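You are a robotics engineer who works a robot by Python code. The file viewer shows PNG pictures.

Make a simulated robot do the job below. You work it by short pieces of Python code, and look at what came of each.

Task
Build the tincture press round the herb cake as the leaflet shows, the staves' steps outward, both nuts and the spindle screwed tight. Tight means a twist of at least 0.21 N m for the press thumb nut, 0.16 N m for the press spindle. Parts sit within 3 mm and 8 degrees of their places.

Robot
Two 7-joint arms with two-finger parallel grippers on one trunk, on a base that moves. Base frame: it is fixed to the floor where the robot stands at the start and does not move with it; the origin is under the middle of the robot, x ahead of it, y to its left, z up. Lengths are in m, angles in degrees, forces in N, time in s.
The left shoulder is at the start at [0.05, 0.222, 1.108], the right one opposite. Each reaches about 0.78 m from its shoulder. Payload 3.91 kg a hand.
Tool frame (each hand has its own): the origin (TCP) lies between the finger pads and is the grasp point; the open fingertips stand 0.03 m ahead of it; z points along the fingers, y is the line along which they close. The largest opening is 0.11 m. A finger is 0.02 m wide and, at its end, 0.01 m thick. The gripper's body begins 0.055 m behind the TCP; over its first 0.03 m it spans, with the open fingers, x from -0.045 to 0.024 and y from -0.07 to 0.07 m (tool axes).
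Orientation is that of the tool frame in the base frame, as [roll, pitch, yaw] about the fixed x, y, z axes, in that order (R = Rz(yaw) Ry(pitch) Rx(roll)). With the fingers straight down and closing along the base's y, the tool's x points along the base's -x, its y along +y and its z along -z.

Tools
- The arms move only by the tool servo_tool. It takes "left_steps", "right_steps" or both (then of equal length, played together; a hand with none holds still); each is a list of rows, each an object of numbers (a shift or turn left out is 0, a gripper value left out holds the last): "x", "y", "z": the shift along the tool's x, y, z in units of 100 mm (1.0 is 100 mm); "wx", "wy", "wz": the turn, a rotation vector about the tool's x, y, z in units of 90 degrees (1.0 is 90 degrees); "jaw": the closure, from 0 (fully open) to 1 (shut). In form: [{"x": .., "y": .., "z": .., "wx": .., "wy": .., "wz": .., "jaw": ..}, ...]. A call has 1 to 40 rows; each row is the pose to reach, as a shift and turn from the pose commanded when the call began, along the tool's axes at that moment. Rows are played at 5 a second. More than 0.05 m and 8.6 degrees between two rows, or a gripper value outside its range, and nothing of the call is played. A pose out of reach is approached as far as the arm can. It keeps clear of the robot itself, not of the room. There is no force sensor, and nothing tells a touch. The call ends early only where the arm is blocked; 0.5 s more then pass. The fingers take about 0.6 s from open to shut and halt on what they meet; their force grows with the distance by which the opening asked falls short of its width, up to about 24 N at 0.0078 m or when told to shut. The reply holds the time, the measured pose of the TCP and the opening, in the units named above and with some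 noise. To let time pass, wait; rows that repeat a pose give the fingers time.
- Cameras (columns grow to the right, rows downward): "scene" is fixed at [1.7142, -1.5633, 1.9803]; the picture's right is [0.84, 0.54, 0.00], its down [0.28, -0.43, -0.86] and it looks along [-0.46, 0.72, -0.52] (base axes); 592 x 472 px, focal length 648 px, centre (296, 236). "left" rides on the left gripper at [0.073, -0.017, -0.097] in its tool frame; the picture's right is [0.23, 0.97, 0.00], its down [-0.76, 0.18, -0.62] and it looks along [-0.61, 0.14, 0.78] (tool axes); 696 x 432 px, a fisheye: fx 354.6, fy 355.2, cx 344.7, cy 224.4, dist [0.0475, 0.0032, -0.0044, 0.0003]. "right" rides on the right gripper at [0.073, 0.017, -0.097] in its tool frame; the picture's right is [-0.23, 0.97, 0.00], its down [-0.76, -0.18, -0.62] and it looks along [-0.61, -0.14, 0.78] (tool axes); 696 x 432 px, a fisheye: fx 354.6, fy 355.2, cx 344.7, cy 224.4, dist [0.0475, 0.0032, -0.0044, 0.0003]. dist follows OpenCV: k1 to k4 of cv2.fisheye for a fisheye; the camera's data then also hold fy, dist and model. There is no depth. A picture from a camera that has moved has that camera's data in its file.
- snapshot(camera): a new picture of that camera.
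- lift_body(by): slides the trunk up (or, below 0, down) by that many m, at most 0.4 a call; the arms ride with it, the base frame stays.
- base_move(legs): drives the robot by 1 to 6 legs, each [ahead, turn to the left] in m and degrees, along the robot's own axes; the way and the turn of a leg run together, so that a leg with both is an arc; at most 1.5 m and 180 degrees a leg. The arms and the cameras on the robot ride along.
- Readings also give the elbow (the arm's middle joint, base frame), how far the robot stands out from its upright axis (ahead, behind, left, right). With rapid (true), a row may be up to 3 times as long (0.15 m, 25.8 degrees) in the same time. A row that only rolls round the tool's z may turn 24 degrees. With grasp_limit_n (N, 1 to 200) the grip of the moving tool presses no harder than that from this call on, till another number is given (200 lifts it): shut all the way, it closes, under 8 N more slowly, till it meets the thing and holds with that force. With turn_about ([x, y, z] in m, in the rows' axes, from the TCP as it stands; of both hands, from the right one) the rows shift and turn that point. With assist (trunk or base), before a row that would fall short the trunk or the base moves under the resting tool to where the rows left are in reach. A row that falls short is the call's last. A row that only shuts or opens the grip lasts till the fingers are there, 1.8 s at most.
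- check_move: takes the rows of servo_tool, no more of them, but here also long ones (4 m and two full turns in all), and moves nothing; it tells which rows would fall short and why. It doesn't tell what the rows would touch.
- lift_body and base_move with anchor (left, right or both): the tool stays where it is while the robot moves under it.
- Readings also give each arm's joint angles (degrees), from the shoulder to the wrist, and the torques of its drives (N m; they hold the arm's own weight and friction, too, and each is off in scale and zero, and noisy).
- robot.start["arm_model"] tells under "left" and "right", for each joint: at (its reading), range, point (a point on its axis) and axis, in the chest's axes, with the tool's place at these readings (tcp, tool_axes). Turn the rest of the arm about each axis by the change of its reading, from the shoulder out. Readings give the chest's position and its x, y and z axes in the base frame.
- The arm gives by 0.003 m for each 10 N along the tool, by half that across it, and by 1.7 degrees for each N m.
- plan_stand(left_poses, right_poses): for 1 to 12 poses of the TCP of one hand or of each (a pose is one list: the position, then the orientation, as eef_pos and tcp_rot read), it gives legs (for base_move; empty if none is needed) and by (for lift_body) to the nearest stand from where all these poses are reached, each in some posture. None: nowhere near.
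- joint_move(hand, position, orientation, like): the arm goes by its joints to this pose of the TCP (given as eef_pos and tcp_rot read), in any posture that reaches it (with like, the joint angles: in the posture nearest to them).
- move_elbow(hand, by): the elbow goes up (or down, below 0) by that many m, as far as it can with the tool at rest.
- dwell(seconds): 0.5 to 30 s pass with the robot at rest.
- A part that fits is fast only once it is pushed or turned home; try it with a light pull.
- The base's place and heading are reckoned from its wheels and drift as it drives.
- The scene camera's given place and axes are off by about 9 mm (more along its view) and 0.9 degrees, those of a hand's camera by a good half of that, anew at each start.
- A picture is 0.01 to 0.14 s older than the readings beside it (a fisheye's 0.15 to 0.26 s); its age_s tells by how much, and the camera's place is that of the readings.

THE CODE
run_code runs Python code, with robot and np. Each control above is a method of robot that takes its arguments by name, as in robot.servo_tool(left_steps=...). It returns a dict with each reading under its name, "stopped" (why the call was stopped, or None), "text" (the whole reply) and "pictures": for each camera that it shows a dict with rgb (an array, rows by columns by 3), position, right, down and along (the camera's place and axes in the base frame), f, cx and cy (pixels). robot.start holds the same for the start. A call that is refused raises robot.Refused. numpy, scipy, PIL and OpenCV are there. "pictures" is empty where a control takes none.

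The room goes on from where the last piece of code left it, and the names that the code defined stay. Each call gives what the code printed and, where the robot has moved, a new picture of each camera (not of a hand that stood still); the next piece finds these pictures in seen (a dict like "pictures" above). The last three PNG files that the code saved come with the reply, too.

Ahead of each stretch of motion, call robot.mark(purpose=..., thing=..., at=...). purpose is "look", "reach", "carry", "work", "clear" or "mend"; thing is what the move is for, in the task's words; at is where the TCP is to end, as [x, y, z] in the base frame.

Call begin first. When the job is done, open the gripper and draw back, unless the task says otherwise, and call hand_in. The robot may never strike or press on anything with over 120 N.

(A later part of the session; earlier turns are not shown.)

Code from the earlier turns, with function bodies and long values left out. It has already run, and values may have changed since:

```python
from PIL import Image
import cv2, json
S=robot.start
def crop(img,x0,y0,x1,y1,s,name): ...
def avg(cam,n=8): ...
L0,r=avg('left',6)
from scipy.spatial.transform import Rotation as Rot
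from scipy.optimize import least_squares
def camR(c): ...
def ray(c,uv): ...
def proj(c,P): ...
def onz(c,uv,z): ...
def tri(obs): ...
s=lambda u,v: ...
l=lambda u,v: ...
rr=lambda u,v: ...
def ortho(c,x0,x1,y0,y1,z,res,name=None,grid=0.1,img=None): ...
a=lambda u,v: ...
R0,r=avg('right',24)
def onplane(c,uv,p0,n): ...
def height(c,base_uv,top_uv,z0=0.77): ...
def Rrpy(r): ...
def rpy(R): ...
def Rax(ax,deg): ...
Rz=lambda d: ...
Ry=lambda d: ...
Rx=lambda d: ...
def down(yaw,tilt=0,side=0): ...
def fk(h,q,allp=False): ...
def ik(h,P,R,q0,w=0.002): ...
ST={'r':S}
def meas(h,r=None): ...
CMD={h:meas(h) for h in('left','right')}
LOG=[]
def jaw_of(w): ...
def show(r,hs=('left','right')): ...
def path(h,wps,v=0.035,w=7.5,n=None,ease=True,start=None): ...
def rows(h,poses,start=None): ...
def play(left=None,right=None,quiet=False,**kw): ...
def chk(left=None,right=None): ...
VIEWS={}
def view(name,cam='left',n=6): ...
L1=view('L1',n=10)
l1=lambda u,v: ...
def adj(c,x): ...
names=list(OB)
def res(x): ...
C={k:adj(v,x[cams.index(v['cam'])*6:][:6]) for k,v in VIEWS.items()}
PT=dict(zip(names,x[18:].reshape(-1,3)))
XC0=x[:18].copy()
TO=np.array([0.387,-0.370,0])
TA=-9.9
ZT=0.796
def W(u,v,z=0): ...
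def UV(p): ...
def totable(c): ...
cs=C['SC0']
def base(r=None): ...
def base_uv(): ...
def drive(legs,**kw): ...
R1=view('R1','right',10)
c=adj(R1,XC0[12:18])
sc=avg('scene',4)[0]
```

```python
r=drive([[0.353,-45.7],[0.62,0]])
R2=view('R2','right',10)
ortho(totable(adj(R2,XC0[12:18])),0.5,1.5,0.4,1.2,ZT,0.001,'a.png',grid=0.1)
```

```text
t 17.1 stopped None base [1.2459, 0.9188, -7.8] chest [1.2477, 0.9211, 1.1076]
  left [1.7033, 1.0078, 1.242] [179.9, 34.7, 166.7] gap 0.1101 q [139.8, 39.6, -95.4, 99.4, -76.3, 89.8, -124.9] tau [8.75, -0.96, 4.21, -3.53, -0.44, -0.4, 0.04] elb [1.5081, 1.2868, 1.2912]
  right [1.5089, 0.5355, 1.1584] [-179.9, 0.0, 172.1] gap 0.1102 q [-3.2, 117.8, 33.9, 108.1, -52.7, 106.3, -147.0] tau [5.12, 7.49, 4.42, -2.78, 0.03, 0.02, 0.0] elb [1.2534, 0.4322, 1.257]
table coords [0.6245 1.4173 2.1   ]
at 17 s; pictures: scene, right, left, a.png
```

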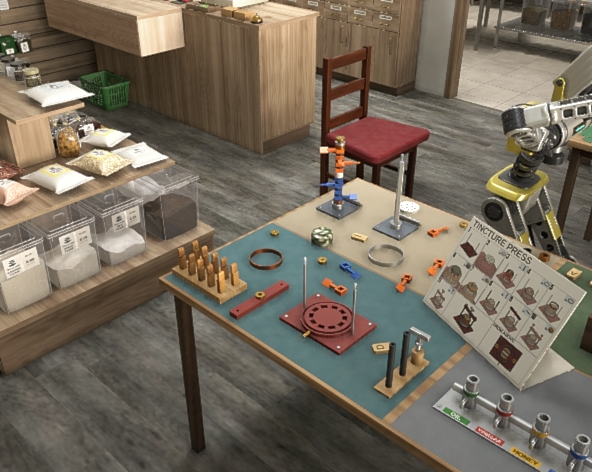

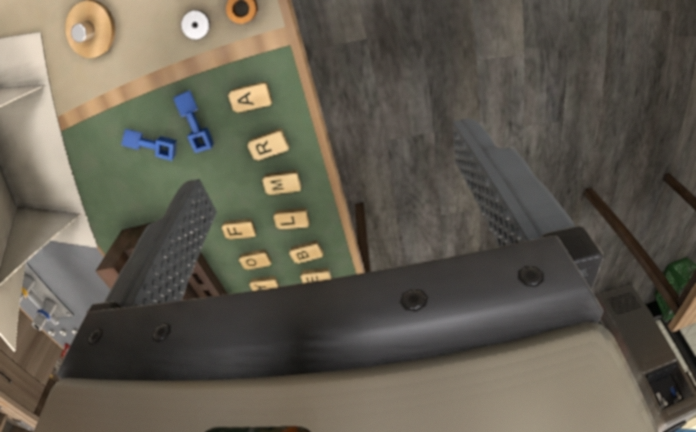

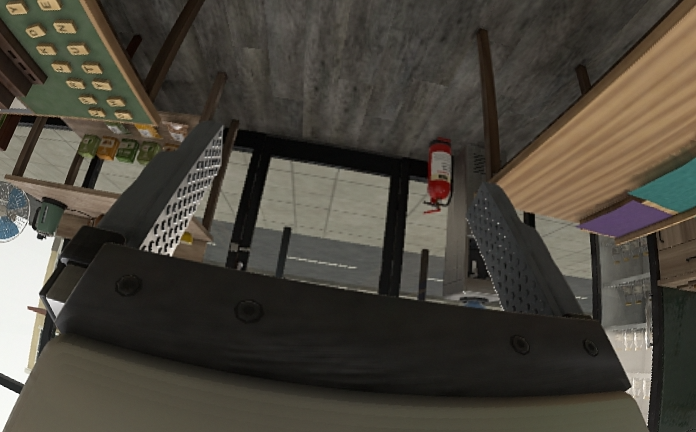

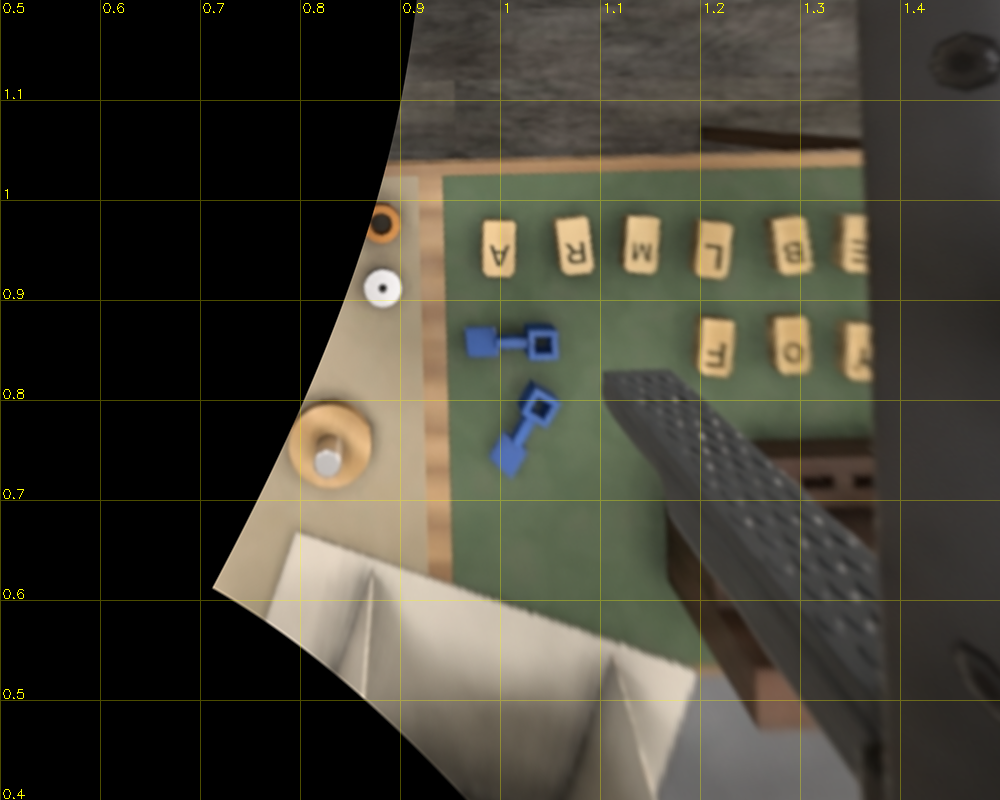

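```python
def D(yaw,tilt=0,side=0): return down(yaw+TA,tilt,side)
def chest(r=None):
    r=r or ST['r']; return np.array(r['chest position']),np.array(r['chest axes']).T
def simq(h,poses,q=None,every=1,ch=None):
    cp,cR=ch or chest(); q=np.array(q if q is not None else ST['r'][h+'_joint angles'])
    for i,(p,R,j) in enumerate(poses):
        q,e,ea=ik(h,cR.T@(p-cp),cR.T@R,q)
        if i%every==0 or i==len(poses)-1:
            el=cR@fk(h,q,True)[2][3]+cp
            print(i,np.round(q),'err',round(e,1),round(ea,1),'elbow uv',UV(el)[0].round(2))
    return q
print(chest())
pl=path('right',[(W(0.86,0.86,1.08),D(-55),None),(W(0.83,0.775,0.97),D(-80),jaw_of(0.07))])
print(len(pl)); simq('right',pl,every=2); r=chk(right=pl)
```

```text
(array([1.2477, 0.9211, 1.1076]), array([[ 0.9904,  0.1384,  0.0002],
       [-0.1384,  0.9904,  0.    ],
       [-0.0002,  0.    ,  1.    ]]))
14
0 [   0.  115.   32.  108.  -55.  109. -145.] err 0.0 0.0 elbow uv [0.71 0.93 1.24]
2 [  23.  111.    9.  107.  -60.  113. -142.] err 0.0 0.0 elbow uv [0.67 0.92 1.22]
4 [  42.  114.  -16.  105.  -64.  111. -141.] err 0.0 0.0 elbow uv [0.63 0.92 1.21]
6 [  49.  120.  -32.  101.  -67.  105. -140.] err 0.0 0.0 elbow uv [0.6  0.93 1.21]
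8 [  51.  122.  -43.   97.  -69.   99. -137.] err 0.0 0.0 elbow uv [0.59 0.94 1.21]
10 [  53.  123.  -55.   92.  -71.   92. -134.] err 0.0 0.0 elbow uv [0.58 0.94 1.21]
12 [  53.  121.  -65.   88.  -72.   84. -130.] err 0.0 0.0 elbow uv [0.59 0.93 1.2 ]
13 [  53.  120.  -67.   87.  -72.   82. -129.] err 0.0 0.0 elbow uv [0.59 0.93 1.19]
every row is in reach
at 17 s; pictures: scene
```

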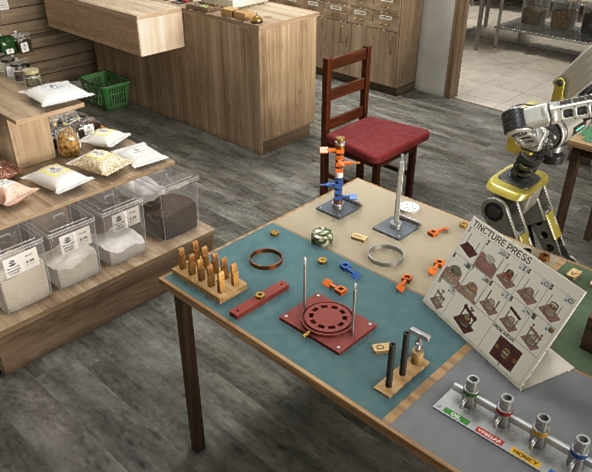

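```python
robot.mark(purpose='reach',thing='press follower',at=[float(v) for v in W(0.83,0.757,0.845)])
r=play(right=pl)
R3=view('R3','right',10)
crop(R3['rgb'],150,0,550,280,3.5,'a.png')
crop(R2['rgb'],30,0,310,170,5,'b.png')
```

```text
t 20.3 stopped None base [1.2463, 0.9188, -7.8] chest [1.2479, 0.9211, 1.108]
  right [1.3368, 0.252, 0.9681] [-179.9, -0.1, 90.2] gap 0.07 q [46.5, 121.9, -65.4, 87.2, -67.4, 78.1, -130.4] tau [0.36, 9.39, 5.42, -1.72, -0.07, -0.07, 0.05] elb [1.1358, 0.4457, 1.2137]
  err mm right [-1.1  1.2 -1.9] deg [0.1 0.1 0.1]
at 20 s; pictures: scene, right, a.png, b.png
```

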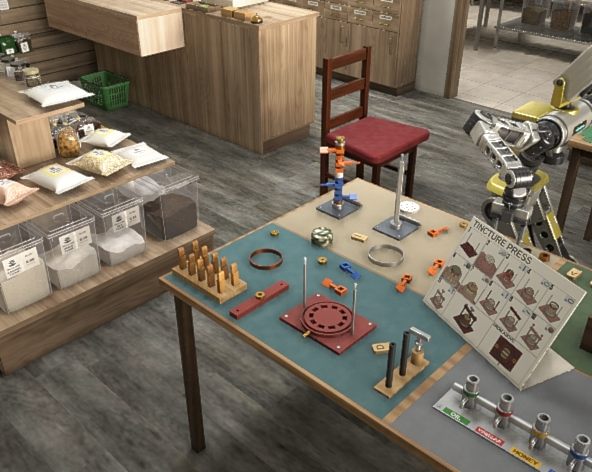

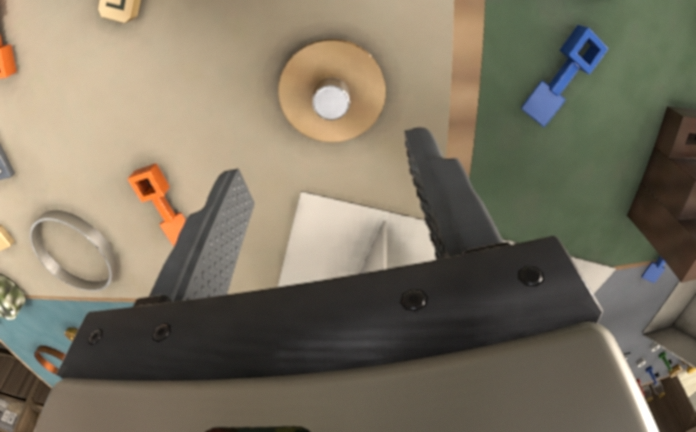

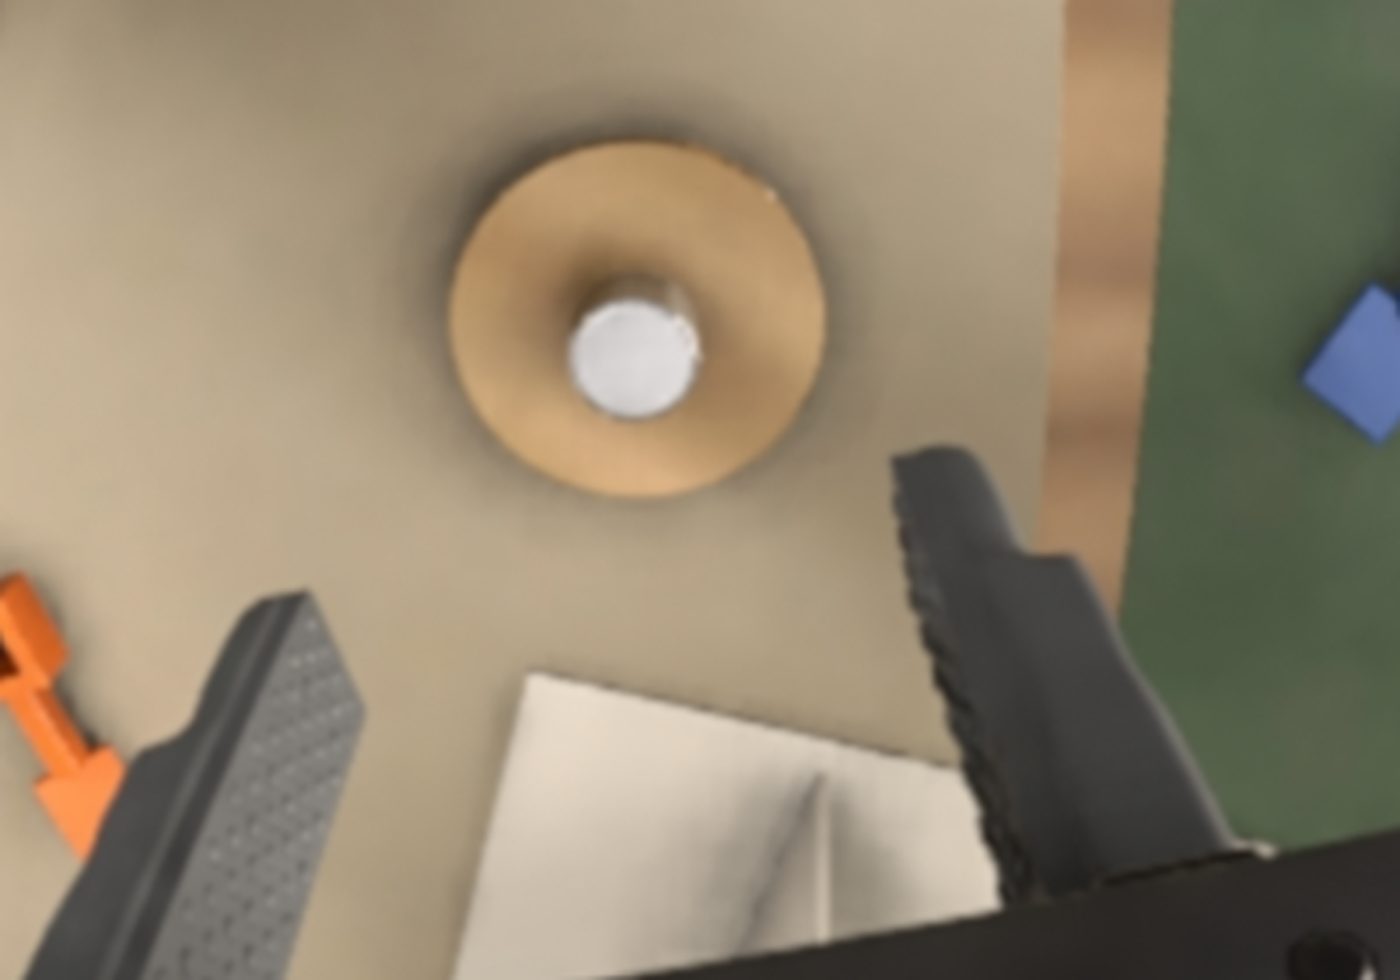

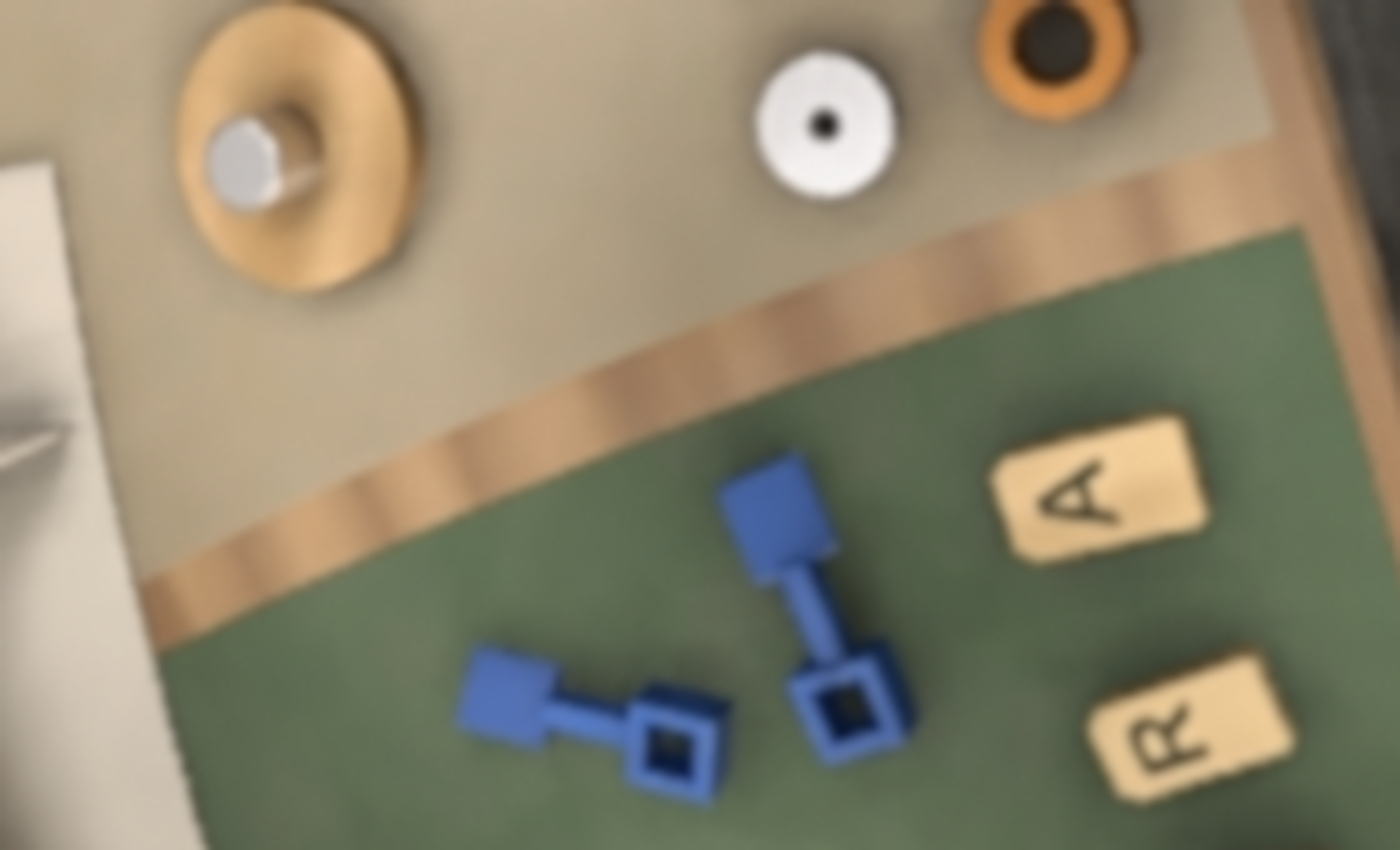

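```python
r3=lambda u,v:(150+u/3.5,v/3.5); r2=lambda u,v:(30+u/5,v/5)
def intool(c):
    p,R=c['tcp']; c2=dict(c); c2['position']=R.T@(c['position']-p)
    for k in('right','down','along'): c2[k]=R.T@c[k]
    return c2
for nm,xx in(('raw',np.zeros(6)),('adj',XC0[12:18])):
    c2,c3=adj(R2,xx),adj(R3,xx)
    for n,u2,u3 in[('boss',(246,164),(635,358)),('disc',(294,147),(637,318)),('leaf corner',(52,161),(528,673)),('blue hole',(671,753),None),('paddle',(457,722),(1382,445))]:
        if u3 is None: u3=((586-150)*3.5,49*3.5)
        P,e=tri([(c2,r2(*u2)),(c3,r3(*u3))]); print(nm,n,UV(P)[0],e)
    ct=intool(c3); print(ct['position'],ct['right'],ct['down'],ct['along'])
    for uv in[(307,590),(366,713),(890,458)]:
        d=ray(ct,r3(*uv))[0]; print('  tip at z=.03',ct['position']+d*(0.03-ct['position'][2])/d[2])
for k in('R1','R2','R3'): ct=intool(VIEWS[k]); print(ct['position'],ct['right'],ct['along'])
ct=intool(L1); print(ct['position'],ct['right'],ct['along'])
crop(R2['rgb'],100,100,540,330,3.2,'a.png')
```

```text
raw boss [0.8287 0.7801 0.8568] [array([-1.6, -4.9]), array([10.8,  0.3])]
raw disc [0.8286 0.7818 0.8381] [array([-1.6, -4.9]), array([10.3,  0.3])]
raw leaf corner [0.8018 0.7172 0.8567] [array([-2.3, -3.6]), array([ 8.2, -1.6])]
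raw blue hole [1.0266 0.808  0.8148] [array([ 2.2, -6.6]), array([9.9, 8.5])]
raw paddle [0.9999 0.7398 0.8148] [array([ 2., -5.]), array([6.7, 7. ])]
[ 0.0728  0.0193 -0.098 ] [-0.2269  0.9739  0.0037] [-0.7642 -0.1757 -0.6206] [-0.6038 -0.1436  0.7841]
  tip at z=.03 [ 0.0136 -0.0414  0.03  ]
  tip at z=.03 [-0.0052 -0.0409  0.03  ]
  tip at z=.03 [0.0142 0.029  0.03  ]
adj boss [0.8285 0.7789 0.8474] [array([-0.8, -2.7]), array([5.8, 0.3])]
adj disc [0.8287 0.7809 0.8284] [array([-0.8, -2.7]), array([5.5, 0.2])]
adj leaf corner [0.7978 0.7019 0.832 ] [array([-1.3, -2.2]), array([ 4.5, -0.8])]
adj blue hole [1.0277 0.812  0.8174] [array([ 1.4, -4. ]), array([5.8, 5.2])]
adj paddle [1.0004 0.7445 0.8179] [array([ 1. , -2.3]), array([3.1, 3.4])]
[ 0.076   0.0211 -0.1009] [-0.2287  0.9735 -0.0073] [-0.7609 -0.1834 -0.6224] [-0.6072 -0.1368  0.7827]
  tip at z=.03 [ 0.0151 -0.0396  0.03  ]
  tip at z=.03 [-0.0041 -0.0392  0.03  ]
  tip at z=.03 [0.0153 0.0323 0.03  ]
[ 0.0716  0.0158 -0.0973] [-0.2269  0.9739 -0.0005] [-0.6056 -0.1406  0.7832]
[ 0.071   0.0183 -0.0963] [-0.2254  0.9742 -0.0015] [-0.6078 -0.1394  0.7817]
[ 0.0728  0.0193 -0.098 ] [-0.2269  0.9739  0.0036] [-0.6038 -0.1436  0.7842]
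[ 0.0725 -0.014  -0.0962] [0.2265 0.9741 0.0022] [-0.609   0.1398  0.7808]
at 20 s; pictures: a.png
```

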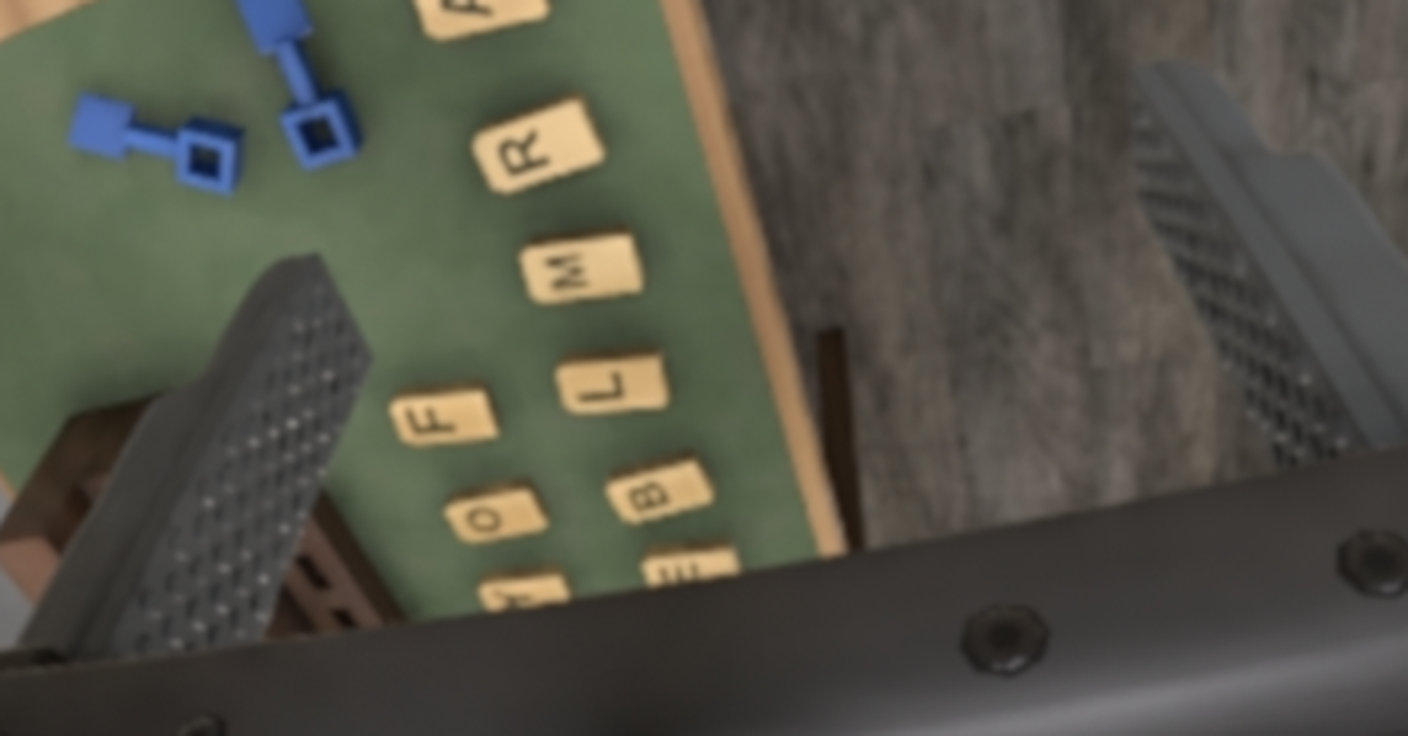

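```python
for i in range(4):
    p=robot.snapshot(camera='right')['pictures']['right']; print(p['position'],p['right'],p['along'])
print(seen['right']['position'],R3['position'],ST['r']['pictures']['right']['position'])
for i,rr_ in enumerate([S]+LOG):
    for h in('left','right'):
        if h in rr_['pictures']:
            c=dict(rr_['pictures'][h]); c['tcp']=meas(h,rr_); ct=intool(c)
            cp,cR=chest(rr_); p,T=fk(h,rr_[h+'_joint angles']); c['tcp']=(cp+cR@p,cR@T); ct2=intool(c)
            print(i,h,ct['position'],ct['right'],ct['along'],'|',ct2['position'],ct2['right'],ct2['along'])
```

```text
[1.356  0.3247 1.0662] [ 0.9747 -0.2235 -0.0057] [-0.1429 -0.6029 -0.785 ]
[1.356  0.3247 1.0662] [ 0.9747 -0.2235 -0.0057] [-0.1429 -0.6029 -0.785 ]
[1.356  0.3247 1.0662] [ 0.9747 -0.2235 -0.0057] [-0.1429 -0.6029 -0.785 ]
[1.356  0.3247 1.0662] [ 0.9747 -0.2235 -0.0057] [-0.1429 -0.6029 -0.785 ]
Traceback (most recent call last):
  File "code18", line 4, in <module>
    print(seen['right']['position'],R3['position'],ST['r']['pictures']['right']['position'])
                                                   ~~~~~~~~~~~~~~~~~~~^^^^^^^^^
KeyError: 'right'
at 20 s; pictures: none, as the robot has not moved
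```

```python
print(seen['right']['position'],R3['position'],ST['r']['pictures'].keys())
for k,c in VIEWS.items():
    if 'r' in c:
        h=c['cam']; rr_=c['r']; ct=intool(c); c=dict(c)
        cp,cR=chest(rr_); p,T=fk(h,rr_[h+'_joint angles']); c['tcp']=(cp+cR@p,cR@T); ct2=intool(c)
        print(k,ct['position'],ct['right'],ct['along'],'|',ct2['position'],ct2['right'],ct2['along'])
for c,h in((L0,'left'),(R0,'right')):
    c['r']=S; c['tcp']=meas(h,S); ct=intool(c); print(h,ct['position'],ct['right'],ct['along'], c['position'],S['pictures'][h]['position'])
c=dict(R3); c['tcp']=CMD['right']; ct=intool(c); print('cmd',ct['position'],ct['right'],ct['along'])
print([m for m in dir(robot) if not m.startswith('_')])
```

```text
[1.356  0.3247 1.0662] [1.356  0.3247 1.0662] dict_keys([])
L1 [ 0.0725 -0.014  -0.0962] [0.2265 0.9741 0.0022] [-0.609   0.1398  0.7808] | [ 0.0711 -0.0147 -0.0958] [0.2259 0.9742 0.0005] [-0.6077  0.1405  0.7817]
R1 [ 0.0716  0.0158 -0.0973] [-0.2269  0.9739 -0.0005] [-0.6056 -0.1406  0.7832] | [ 0.0718  0.0163 -0.0967] [-0.2261  0.9741  0.0007] [-0.6071 -0.1413  0.782 ]
R2 [ 0.071   0.0183 -0.0963] [-0.2254  0.9742 -0.0015] [-0.6078 -0.1394  0.7817] | [ 0.0717  0.0178 -0.0974] [-0.2237  0.9747 -0.0005] [-0.6094 -0.1395  0.7805]
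R3 [ 0.0728  0.0193 -0.098 ] [-0.2269  0.9739  0.0036] [-0.6038 -0.1436  0.7842] | [ 0.0734  0.018  -0.0976] [-0.2267  0.974   0.0014] [-0.6058 -0.1422  0.7829]
left [ 0.0731 -0.0178 -0.0965] [ 0.2267  0.974  -0.0034] [-0.6049  0.1436  0.7832] [ 0.3299 -0.0289  1.326 ] [ 0.3299 -0.0289  1.326 ]
right [ 0.0728  0.017  -0.0984] [-0.2252  0.9743  0.0017] [-0.6074 -0.1417  0.7817] [ 0.2404 -0.3272  1.2549] [ 0.2404 -0.3272  1.2549]
cmd [ 0.0739  0.0182 -0.0962] [-0.2252  0.9743  0.0057] [-0.6026 -0.144   0.785 ]
['Refused', 'start']
at 20 s; pictures: none, as the robot has not moved
```

```python
def mount(h):
    a_=np.radians(13.0)*(1 if h=='right' else -1); b=np.radians(38.57)
    rt=np.array([-np.sin(a_),np.cos(a_),0]); al=np.array([-np.sin(b)*np.cos(a_),-np.sin(b)*np.sin(a_),np.cos(b)])
    return np.array([0.075*np.cos(a_),0.075*np.sin(a_),-0.097]),np.array([rt,np.cross(al,rt),al]).T
def tcp_of(c,h=None):
    pm,Rm=mount(h or c['cam']); R=camR(c)@Rm.T; return c['position']-R@pm,R
def toolcam(h,x):
    pm,Rm=mount(h); c={k:v for k,v in (L0 if h=='left' else R0).items() if k in('f','fy','cx','cy','dist','model')}
    c.update(position=pm,right=Rm[:,0],down=Rm[:,1],along=Rm[:,2]); return adj(c,x)
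ra=lambda u,v:(100+u/3.2,100+v/3.2)
obs=[('boss',r2(246,164),r3(635,358)),('disc',r2(294,147),r3(637,318)),('leaf',r2(52,161),r3(528,673)),('hole',r2(671,753),(586,49)),('pad1',r2(481,646),r3(1301,379)),('pad2',r2(457,722),r3(1382,445)),('rib',r2(72,428),r3(822,772))]
tips=[(r3(307,590),1,-.035),(r3(366,713),-1,-.035),(r3(890,458),1,.035),(ra(318,253),1,-.0551),(ra(373,356),-1,-.0551),(ra(1135,70),1,.0551)]
def res(x):
    c2,c3=adj(R2,x[:6]),adj(R3,x[:6]); o=[]; ct=toolcam('right',x[:6])
    for (n,u2,u3),P in zip(obs,x[8:].reshape(-1,3)): o+=list((proj(c2,P)[0]-u2)/.5)+list((proj(c3,P)[0]-u3)/.5)
    for uv,sx,y in tips: o+=list((proj(ct,[sx*x[6],y,x[7]])[0]-uv)/.7)
    o+=list(x[:3]/.005)+list(x[3:6]/np.radians(.5))+[(x[6]-.01)/.001,(x[7]-.03)/.0007]
    return np.array(o)
sol=least_squares(res,np.r_[np.zeros(6),.01,.03,np.array([tri([(R2,u2),(R3,u3)])[0] for n,u2,u3 in obs]).ravel()],loss='soft_l1'); x=sol.x
print(x[:3]*1000,np.degrees(x[3:6]),x[6:8]); print(np.round(sol.fun,1))
cov=np.linalg.inv(sol.jac.T@sol.jac); print(np.sqrt(np.diag(cov))[:14])
for (n,_,_),P in zip(obs,x[8:].reshape(-1,3)): print(n,UV(P)[0])
XH={'right':x[:6].copy(),'left':np.zeros(6)}
FOL=x[8:14].reshape(2,3)
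```

```text
[7.8239 5.0813 0.6901] [0.9735 0.1228 0.5864] [0.0092 0.03  ]
[ 0.   0.  -0.  -0.   0.   0.1 -0.1 -0.  -0.  -0.   0.  -0.   0.4 -2.6  0.4  0.4 -0.1  0.4 -0.2 -0.1 -0.4  1.4 -0.4 -0.4  0.1 -2.1  0.5  0.3  2.2 -0.1  0.4
 -0.5  0.3 -0.  -0.5  0.4 -0.7  1.4 -1.3 -0.4  1.6  1.   0.1  1.9  0.2  1.2 -0.8  0. ]
[0.0005 0.0007 0.0008 0.0042 0.0033 0.0028 0.0002 0.0007 0.0005 0.0015 0.0034 0.0005 0.0015 0.0036]
boss [0.8296 0.7707 0.8305]
disc [0.8297 0.7736 0.8119]
leaf [0.7955 0.6851 0.808 ]
hole [1.0314 0.8103 0.81  ]
pad1 [0.9867 0.7529 0.7975]
pad2 [1.0039 0.7423 0.812 ]
rib [0.8688 0.6508 0.8094]
at 20 s; pictures: none, as the robot has not moved
```

```python
r=play(right=path('right',[(W(0.8296,0.772,0.895),D(-80),jaw_of(0.05))]))
R4=view('R4','right',10)
crop(R4['rgb'],200,20,500,260,4.5,'a.png')
print(UV(tcp_of(R4)[0]),UV(CMD['right'][0]),UV(tcp_of(R3)[0]))
```

```text
t 21.9 stopped None base [1.2463, 0.9188, -7.8] chest [1.2479, 0.921, 1.108]
  right [1.3364, 0.2473, 0.8936] [-179.9, -0.2, 90.1] gap 0.0499 q [46.8, 117.1, -76.3, 86.9, -68.5, 66.5, -130.5] tau [0.39, 9.73, 5.27, -1.68, -0.02, 0.02, 0.05] elb [1.1472, 0.4335, 1.1924]
  err mm right [-0.6 -0.6 -1.4] deg [0.2 0.1 0. ]
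[[0.8304 0.771  0.8944]] [[0.8296 0.772  0.895 ]] [[0.8307 0.7766 0.9688]]
at 22 s; pictures: scene, right, a.png
```

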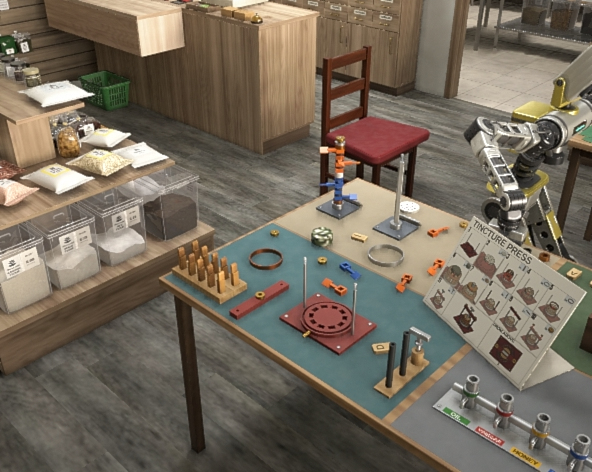

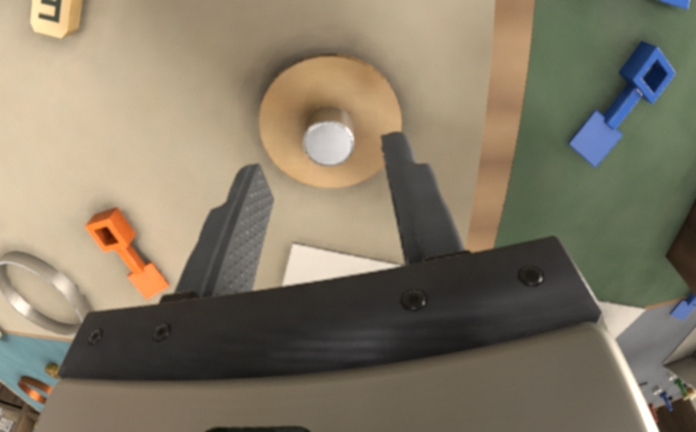

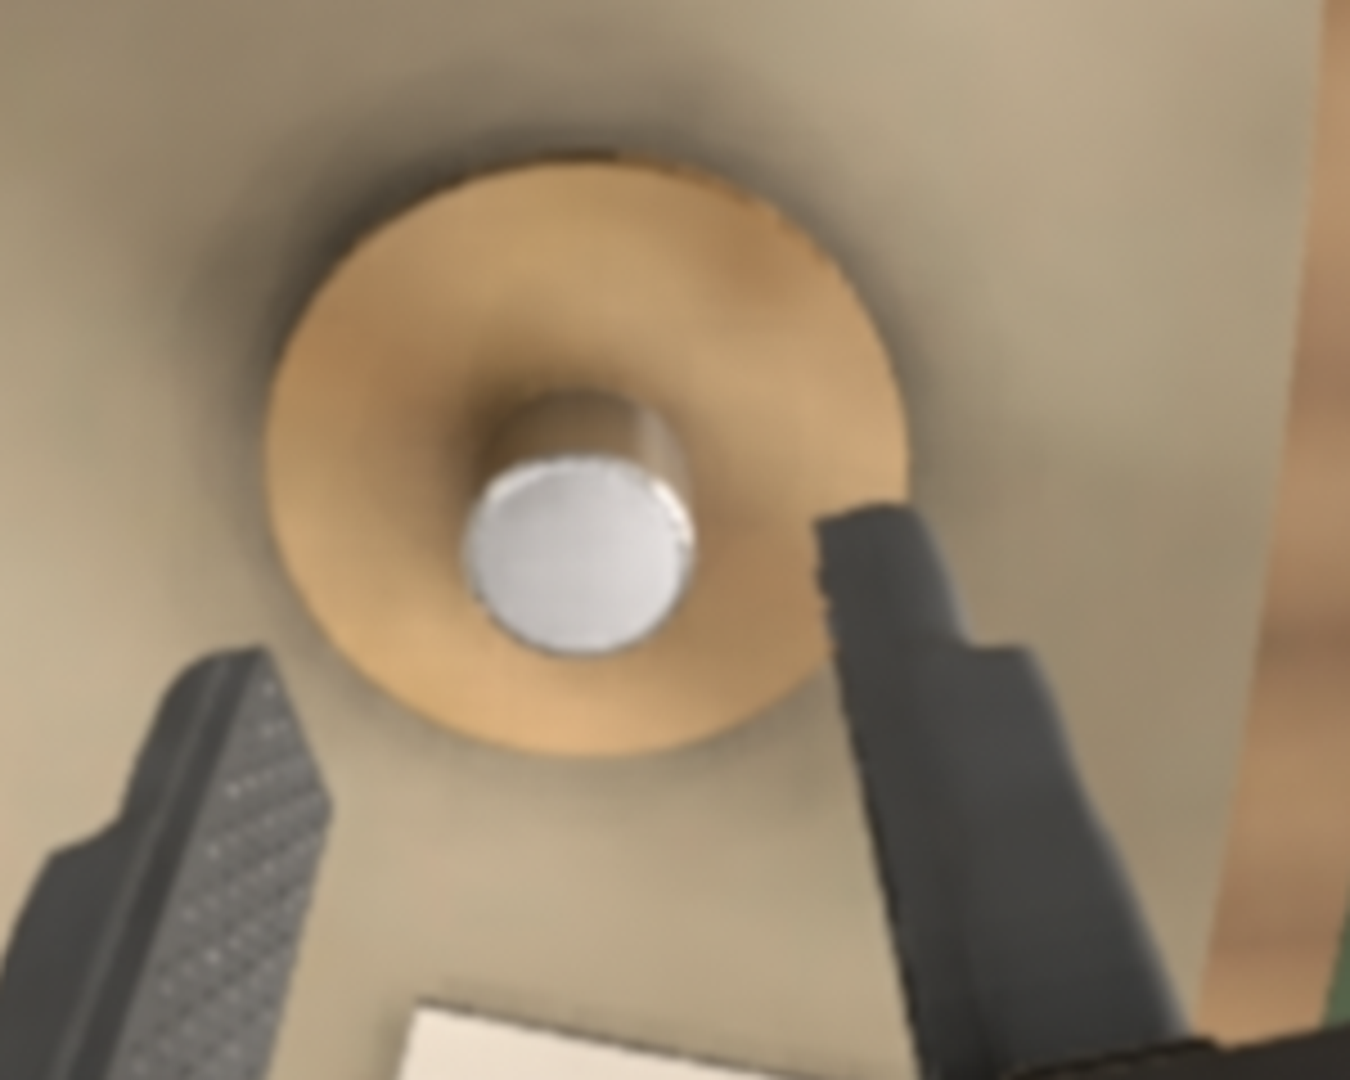

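```python
from scipy.ndimage import map_coordinates,gaussian_filter1d
def samp(img,uv,order=1):
    return np.stack([map_coordinates(img[...,k],[uv[...,1]-0.5,uv[...,0]-0.5],order=order,mode='nearest') for k in range(3)],-1)
def edges(c,P,Tn,rng=3.,thr=4.,wv=None,sig=0.5,bias=0.):
    """P 3d points, Tn tangents; returns found edge px, normals, ok"""
    uv=proj(c,P); t=proj(c,P+Tn*1e-4)-uv; t/=np.linalg.norm(t,axis=1)[:,None]+1e-12; n=np.stack([-t[:,1],t[:,0]],1)
    ss=np.arange(-rng-2,rng+2.01,0.2); img=c.get('f32',c['rgb']).astype(np.float32)
    pr=sum(samp(img,uv[:,None,:]+n[:,None,:]*ss[None,:,None]+t[:,None,:]*k) for k in(-.8,0,.8))/3
    g=gaussian_filter1d(pr,sig/0.2,axis=1,order=1)/0.2
    m=np.linalg.norm(g,axis=2) if wv is None else g@np.array(wv,float)
    mm=(m*(1-bias*(np.abs(ss)/rng)))[:,10:-10]; i=mm.argmax(1); ok=(i>0)&(i<mm.shape[1]-1); i=i+10; k=np.arange(len(P))
    y0,y1,y2=m[k,i-1],m[k,i],m[k,i+1]; d=np.clip(0.5*(y0-y2)/(y0-2*y1+y2-1e-9),-1,1); so=ss[i]+d*0.2
    ok&=(y1>thr)&(uv[:,0]>3)&(uv[:,1]>3)&(uv[:,0]<img.shape[1]-3)&(uv[:,1]<img.shape[0]-3)
    return uv+n*so[:,None],n,ok
def circ(cn,r_,a0=0,a1=360,N=72,R=np.eye(3)):
    t=np.radians(np.linspace(a0,a1,N,endpoint=(a1-a0)<360)); 
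    return np.array(cn)+r_*np.stack([np.cos(t),np.sin(t),0*t],1)@R.T,np.stack([-np.sin(t),np.cos(t),0*t],1)@R.T
def seg(p,q,N=8,m=0.15):
    p=np.array(p,float);q=np.array(q,float); t=np.linspace(m,1-m,N)[:,None]; return p+(q-p)*t,np.tile((q-p)/np.linalg.norm(q-p),(N,1))
def fit(model,x0,rngs=(5,3,2,1.5),prior=None,sc=0.3,verbose=True,**kw):
    """model(x)-> list of (cam,P,T[,opts])"""
    x=np.array(x0,float)
    for rng in rngs:
        E=[edges(m[0],m[1],m[2],rng,**{**kw,**(m[3] if len(m)>3 else {})}) for m in model(x)]
        def f(x):
            o=[(((proj(m[0],m[1])-e)*n).sum(1))[ok] for m,(e,n,ok) in zip(model(x),E)]
            return np.concatenate(o+([np.array(prior(x))*sc] if prior else []))
        so=least_squares(f,x,loss='cauchy',f_scale=sc*max(1,rng/2),x_scale='jac'); x=so.x
    if verbose: print('n',len(so.fun),'med res',np.median(np.abs(so.fun)).round(3),'inl',(np.abs(so.fun)<0.6).mean().round(2))
    fit.E=E; fit.so=so
    return x
def overlay(c,curves,box,sc,name,E=None,gain=1.0):
    x0,y0,x1,y1=box; im=np.array(Image.fromarray(np.clip(c['rgb']*float(gain),0,255).astype(np.uint8)).crop(box).resize((int((x1-x0)*sc),int((y1-y0)*sc)),Image.BICUBIC))
    cols=[(255,0,0),(0,255,0),(0,128,255),(255,255,0),(255,0,255),(0,255,255)]
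    for i,P in enumerate(curves):
        for u,v in proj(c,P): cv2.circle(im,(int((u-x0)*sc*16-8),int((v-y0)*sc*16-8)),20,cols[i%6],-1,cv2.LINE_AA,4)
    if name: Image.fromarray(im).save(name)
    return im
def cam(c): return adj(c,XH[c['cam']])
def model(x):
    o=[]
    for c in(R2,R3,R4):
        c=adj(c,x[6:12]); o+=[(c,*circ([x[0],x[1],x[2]],x[3],N=40)),(c,*circ([x[0],x[1],x[4]],x[5],N=90))]
    return o
def prior(x):
    o=[]; ct=toolcam('right',x[6:12])
    for uv,sx,y in tips: o+=list((proj(ct,[sx*.0092,y,.03])[0]-uv)/.3)
    return o+list((x[6:9]-XH['right'][:3])/.001)+list((x[9:12]-XH['right'][3:])/.003)
p=W(0.8296,0.772)
x=fit(model,np.r_[p[0],p[1],0.834,0.012,0.808,0.039,XH['right']],prior=prior); print(UV([x[0],x[1],x[2]]),x[3:6],x[6:9]*1000,np.degrees(x[9:]))
m=model(x); overlay(m[4][0],[m[4][1],m[5][1]],(230,30,430,210),5,'a.png'); overlay(m[2][0],[m[2][1],m[3][1]],(250,20,410,160),5,'b.png');overlay(m[0][0],[m[0][1],m[1][1]],(50,0,130,70),8,'c.png');XF=x
```

```text
n 309 med res 0.173 inl 0.83
[[0.8304 0.7696 0.8296]] [0.0122 0.8091 0.0401] [ 9.1046  4.1814 -2.6808] [0.3347 0.0243 0.7873]
at 22 s; pictures: a.png, b.png, c.png
```

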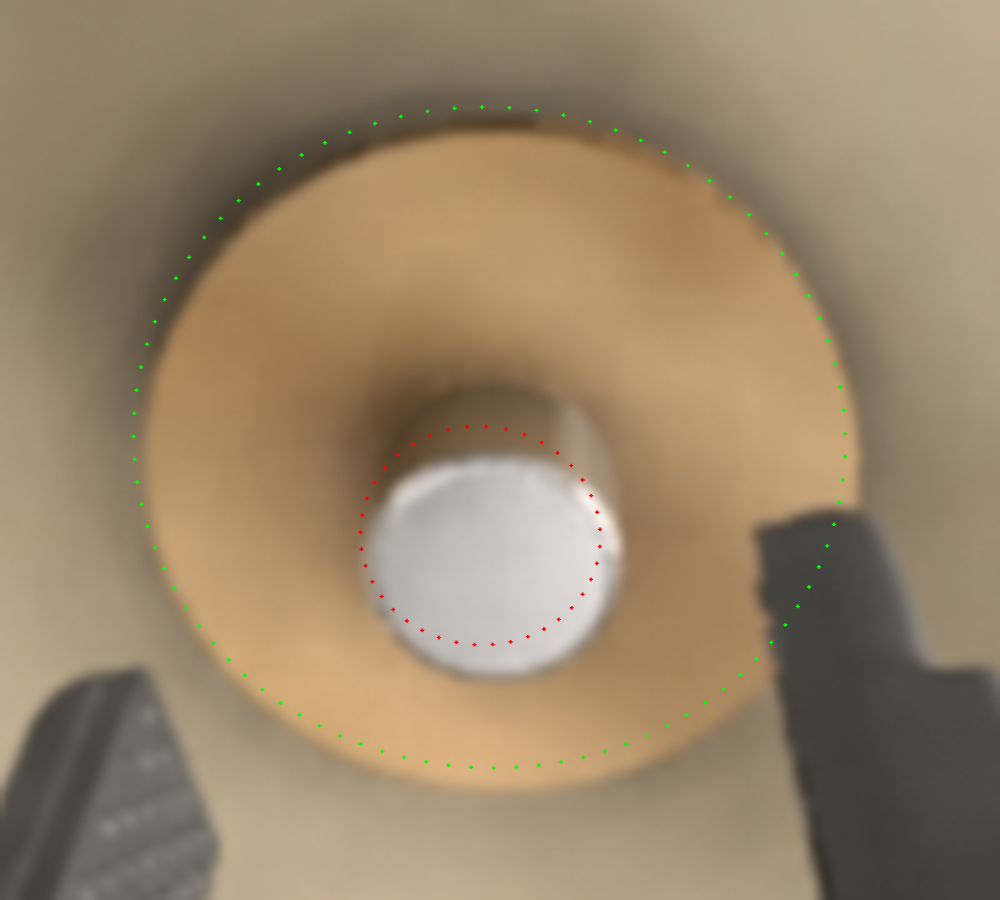

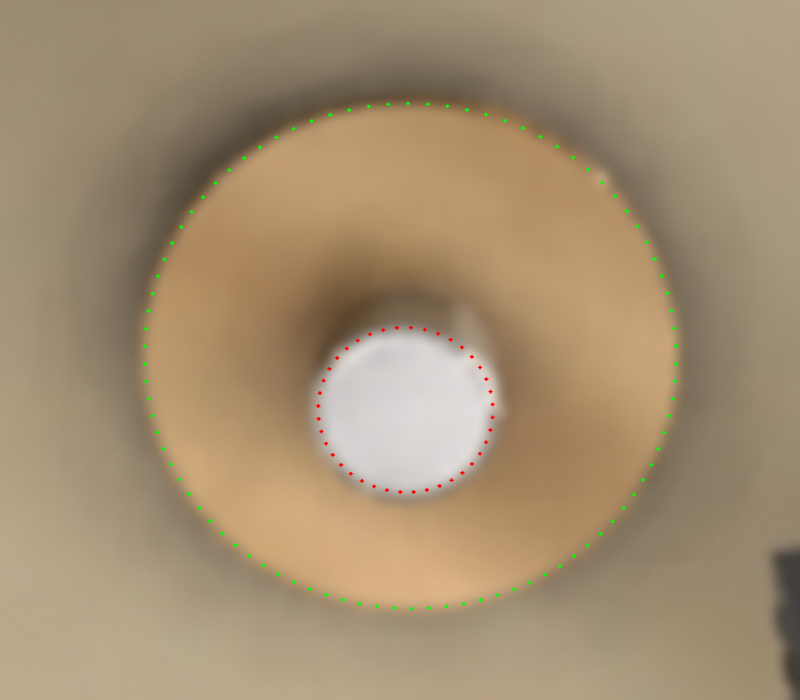

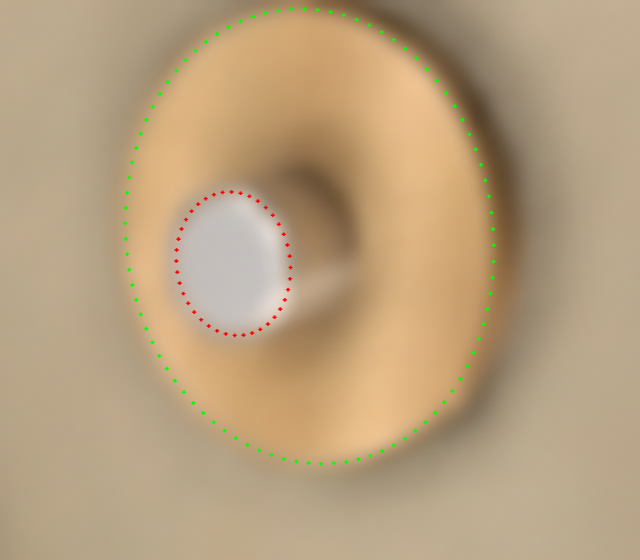

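```python
def camat(c,p,R,h=None,x=None):
    h=h or c['cam']; t=toolcam(h,XH[h] if x is None else x); c2=dict(c); c2['position']=p+R@t['position']
    for k in('right','down','along'): c2[k]=R@t[k]
    return c2
R2['cmd']=R2['tcp']; R3['cmd']=(W(0.83,0.775,0.97),D(-80)); R4['cmd']=CMD['right']
def model(x):
    o=[]
    for c in(R2,R3,R4):
        c=camat(c,*c['cmd'],x=x[6:12]); o+=[(c,*circ([x[0],x[1],x[2]],x[3],N=40)),(c,*circ([x[0],x[1],x[4]],x[5],N=90))]
    return o
x=fit(model,XF,prior=prior,rngs=(7,5,3,2)); print(UV([x[0],x[1],x[2]]),x[3:6],x[6:9]*1000,np.degrees(x[9:]))
print([np.round(np.sqrt(np.mean((((proj(m[0],m[1])-e)*n).sum(1))[ok]**2)),2) for m,(e,n,ok) in zip(model(x),fit.E)])
m=model(x); overlay(m[4][0],[m[4][1],m[5][1]],(230,30,430,210),4,'a.png'); overlay(m[2][0],[m[2][1],m[3][1]],(250,20,410,160),4,'b.png');XF=x
# single view: boss height from concentricity
for c in (R3,R4):
    cc=camat(c,*c['cmd'])
    def m1(y): return [(cc,*circ([y[0],y[1],y[2]],y[3],N=40)),(cc,*circ([y[0],y[1],y[4]],0.04,N=90))]
    y=fit(m1,x[:5],rngs=(7,4,2)); print(UV(y[:3]),y[3:])
```

```text
n 387 med res 0.189 inl 0.84
[[0.8297 0.767  0.8289]] [0.0123 0.8081 0.04  ] [6.8367 4.4688 0.4937] [0.723  0.3897 0.5761]
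[np.float64(0.53), np.float64(0.3), np.float64(0.69), np.float64(0.29), np.float64(0.86), np.float64(0.46)]
n 130 med res 0.167 inl 0.88
[[0.8294 0.7675 0.8295]] [0.012  0.8077]
n 121 med res 0.244 inl 0.74
[[0.83   0.7674 0.8293]] [0.0124 0.808 ]
at 22 s; pictures: a.png, b.png
```

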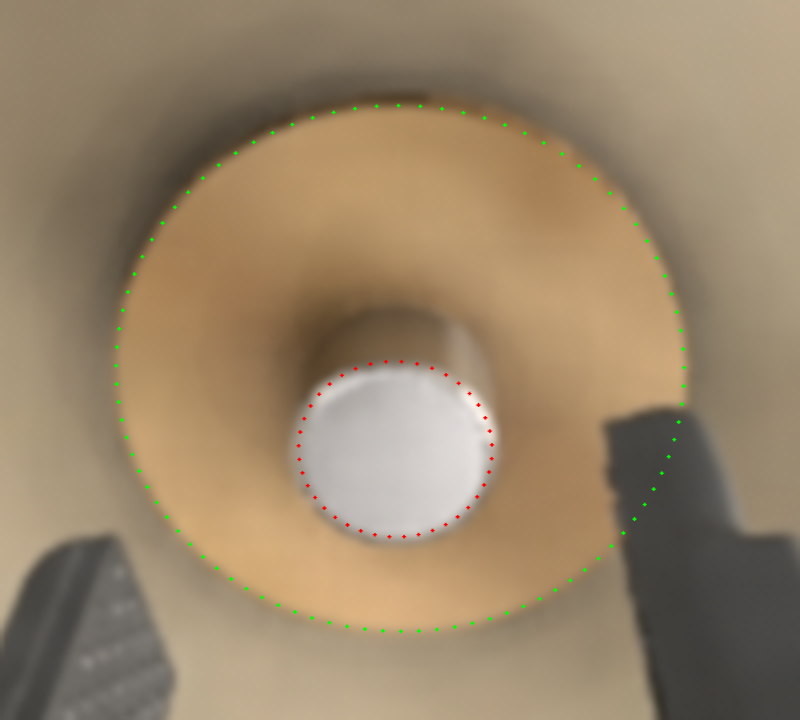

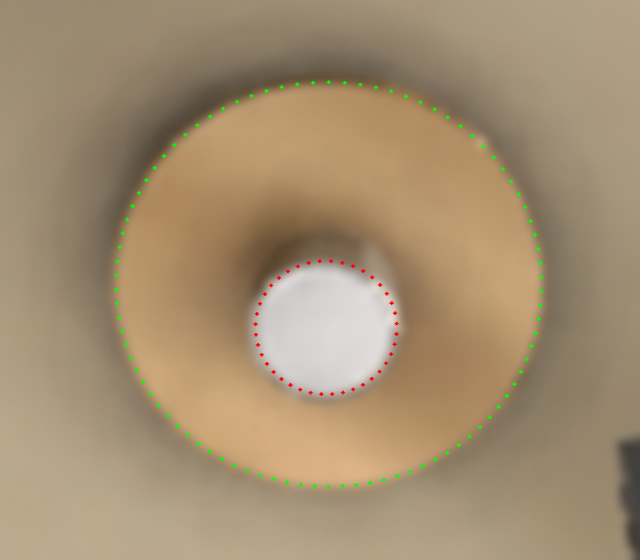

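```python
XH['right']=XF[6:12].copy()
def view(name,cam='left',n=6):
    p,_=avg(cam,n); p['cam']=cam; p['r']={k:v for k,v in ST['r'].items() if k!='pictures'}
    if cam!='scene': p['tcp']=meas(cam); p['cmd']=(CMD[cam][0].copy(),CMD[cam][1].copy())
    VIEWS[name]=p; return p
def cam(c,x=None): return camat(c,*c['cmd'],x=x)
def drive(legs,**kw):
    b0=base(); r=robot.base_move(legs=[[float(a_),float(b_)] for a_,b_ in legs],**kw); ST['r']=r; LOG.append(r); b1=base()
    dR=Rz(b1[2]-b0[2])
    for h in CMD:
        p,R=CMD[h]; CMD[h]=(np.r_[b1[:2],0]+dR@(p-np.r_[b0[:2],0]),dR@R)
        print(h,'cmd-meas',np.round((meas(h)[0]-CMD[h][0])*1000,1),np.round(np.degrees(Rot.from_matrix(meas(h)[1]@CMD[h][1].T).as_rotvec()),2))
    show(r); print('table coords',base_uv()); 
    if r['stopped']: print(r['text'])
    return r
def grip(h,j): return [(CMD[h][0],CMD[h][1],j)]
g=W(0.8297,0.7672,0.8425)
pl=path('right',[(g,D(-80),jaw_of(0.042))],v=0.02)
r=play(right=pl+[(g,D(-80),1.0)])
R5=view('R5','right',10)
```

```text
t 24.0 stopped None base [1.2463, 0.9188, -7.8] chest [1.2479, 0.9211, 1.108]
  right [1.336, 0.2437, 0.8429] [-179.9, 0.0, 90.2] gap 0.025 q [46.2, 112.3, -83.1, 84.0, -68.2, 58.8, -131.5] tau [0.5, 9.45, 4.57, -1.72, 0.07, 0.0, 0.01] elb [1.1604, 0.4209, 1.1744]
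  err mm right [-0.2  0.6  0.4] deg [-0.   0.1  0.1]
at 24 s; pictures: scene, right
```

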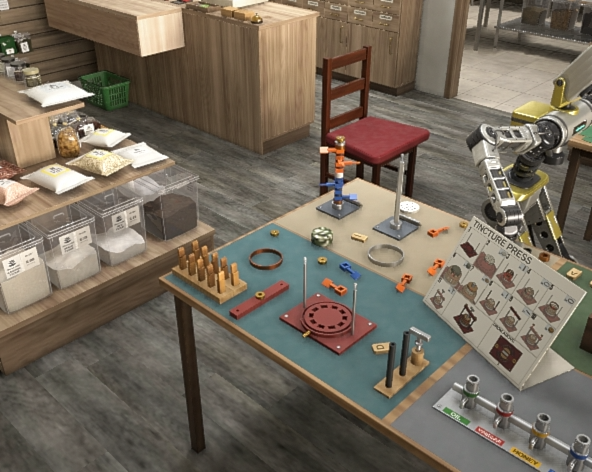

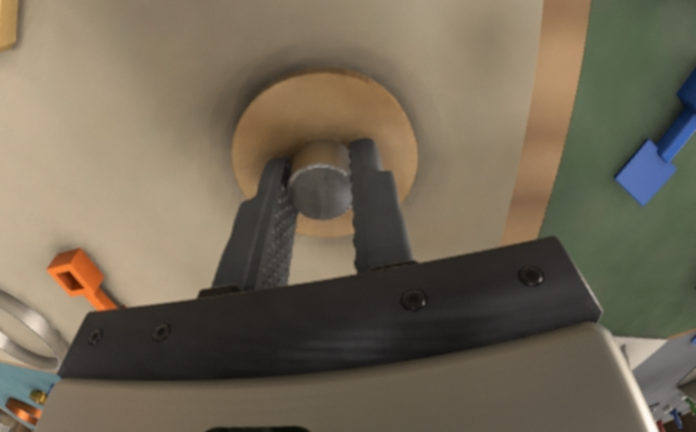

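```python
def B(x,y,z):
    b=base(); return np.r_[b[:2],0]+Rz(b[2])@np.array([x,y,z])
def DB(yaw,tilt=0,side=0): return down(yaw+base()[2],tilt,side)
tgt=B(0.27,-0.33,1.08)
robot.mark(purpose='carry',thing='press follower',at=[float(v) for v in tgt])
pl=path('right',[(W(0.83,0.775,0.92),D(-80),None),(W(0.85,0.92,1.04),D(-60),None),(tgt,DB(-30),None)])
simq('right',pl,every=4)
r=play(right=pl)
R6=view('R6','right',10)
```

```text
0 [  46.  114.  -80.   85.  -68.   62. -131.] err 0.0 0.0 elbow uv [0.62 0.92 1.18]
4 [  46.  126.  -63.   97.  -67.   77. -131.] err 0.0 0.0 elbow uv [0.58 0.94 1.23]
8 [  46.  132.  -44.  118.  -61.   86. -125.] err 0.0 0.0 elbow uv [0.57 0.96 1.25]
12 [  30.  125.  -11.  127.  -53.   89. -120.] err 0.0 0.0 elbow uv [0.63 0.95 1.26]
14 [  19.  126.    1.  128.  -50.   85. -120.] err 0.0 0.0 elbow uv [0.65 0.96 1.28]
t 27.6 stopped None base [1.2463, 0.9188, -7.8] chest [1.2478, 0.9209, 1.1073]
  right [1.4686, 0.5561, 1.0795] [179.8, 0.1, 142.2] gap 0.025 q [18.2, 120.1, 4.1, 127.9, -52.9, 89.8, -116.0] tau [3.51, 7.16, 4.1, -3.09, -0.06, -0.08, 0.01] elb [1.2045, 0.4473, 1.258]
  err mm right [-0.4  0.9 -0.5] deg [ 0.1 -0.2  0. ]
at 28 s; pictures: scene, right
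```

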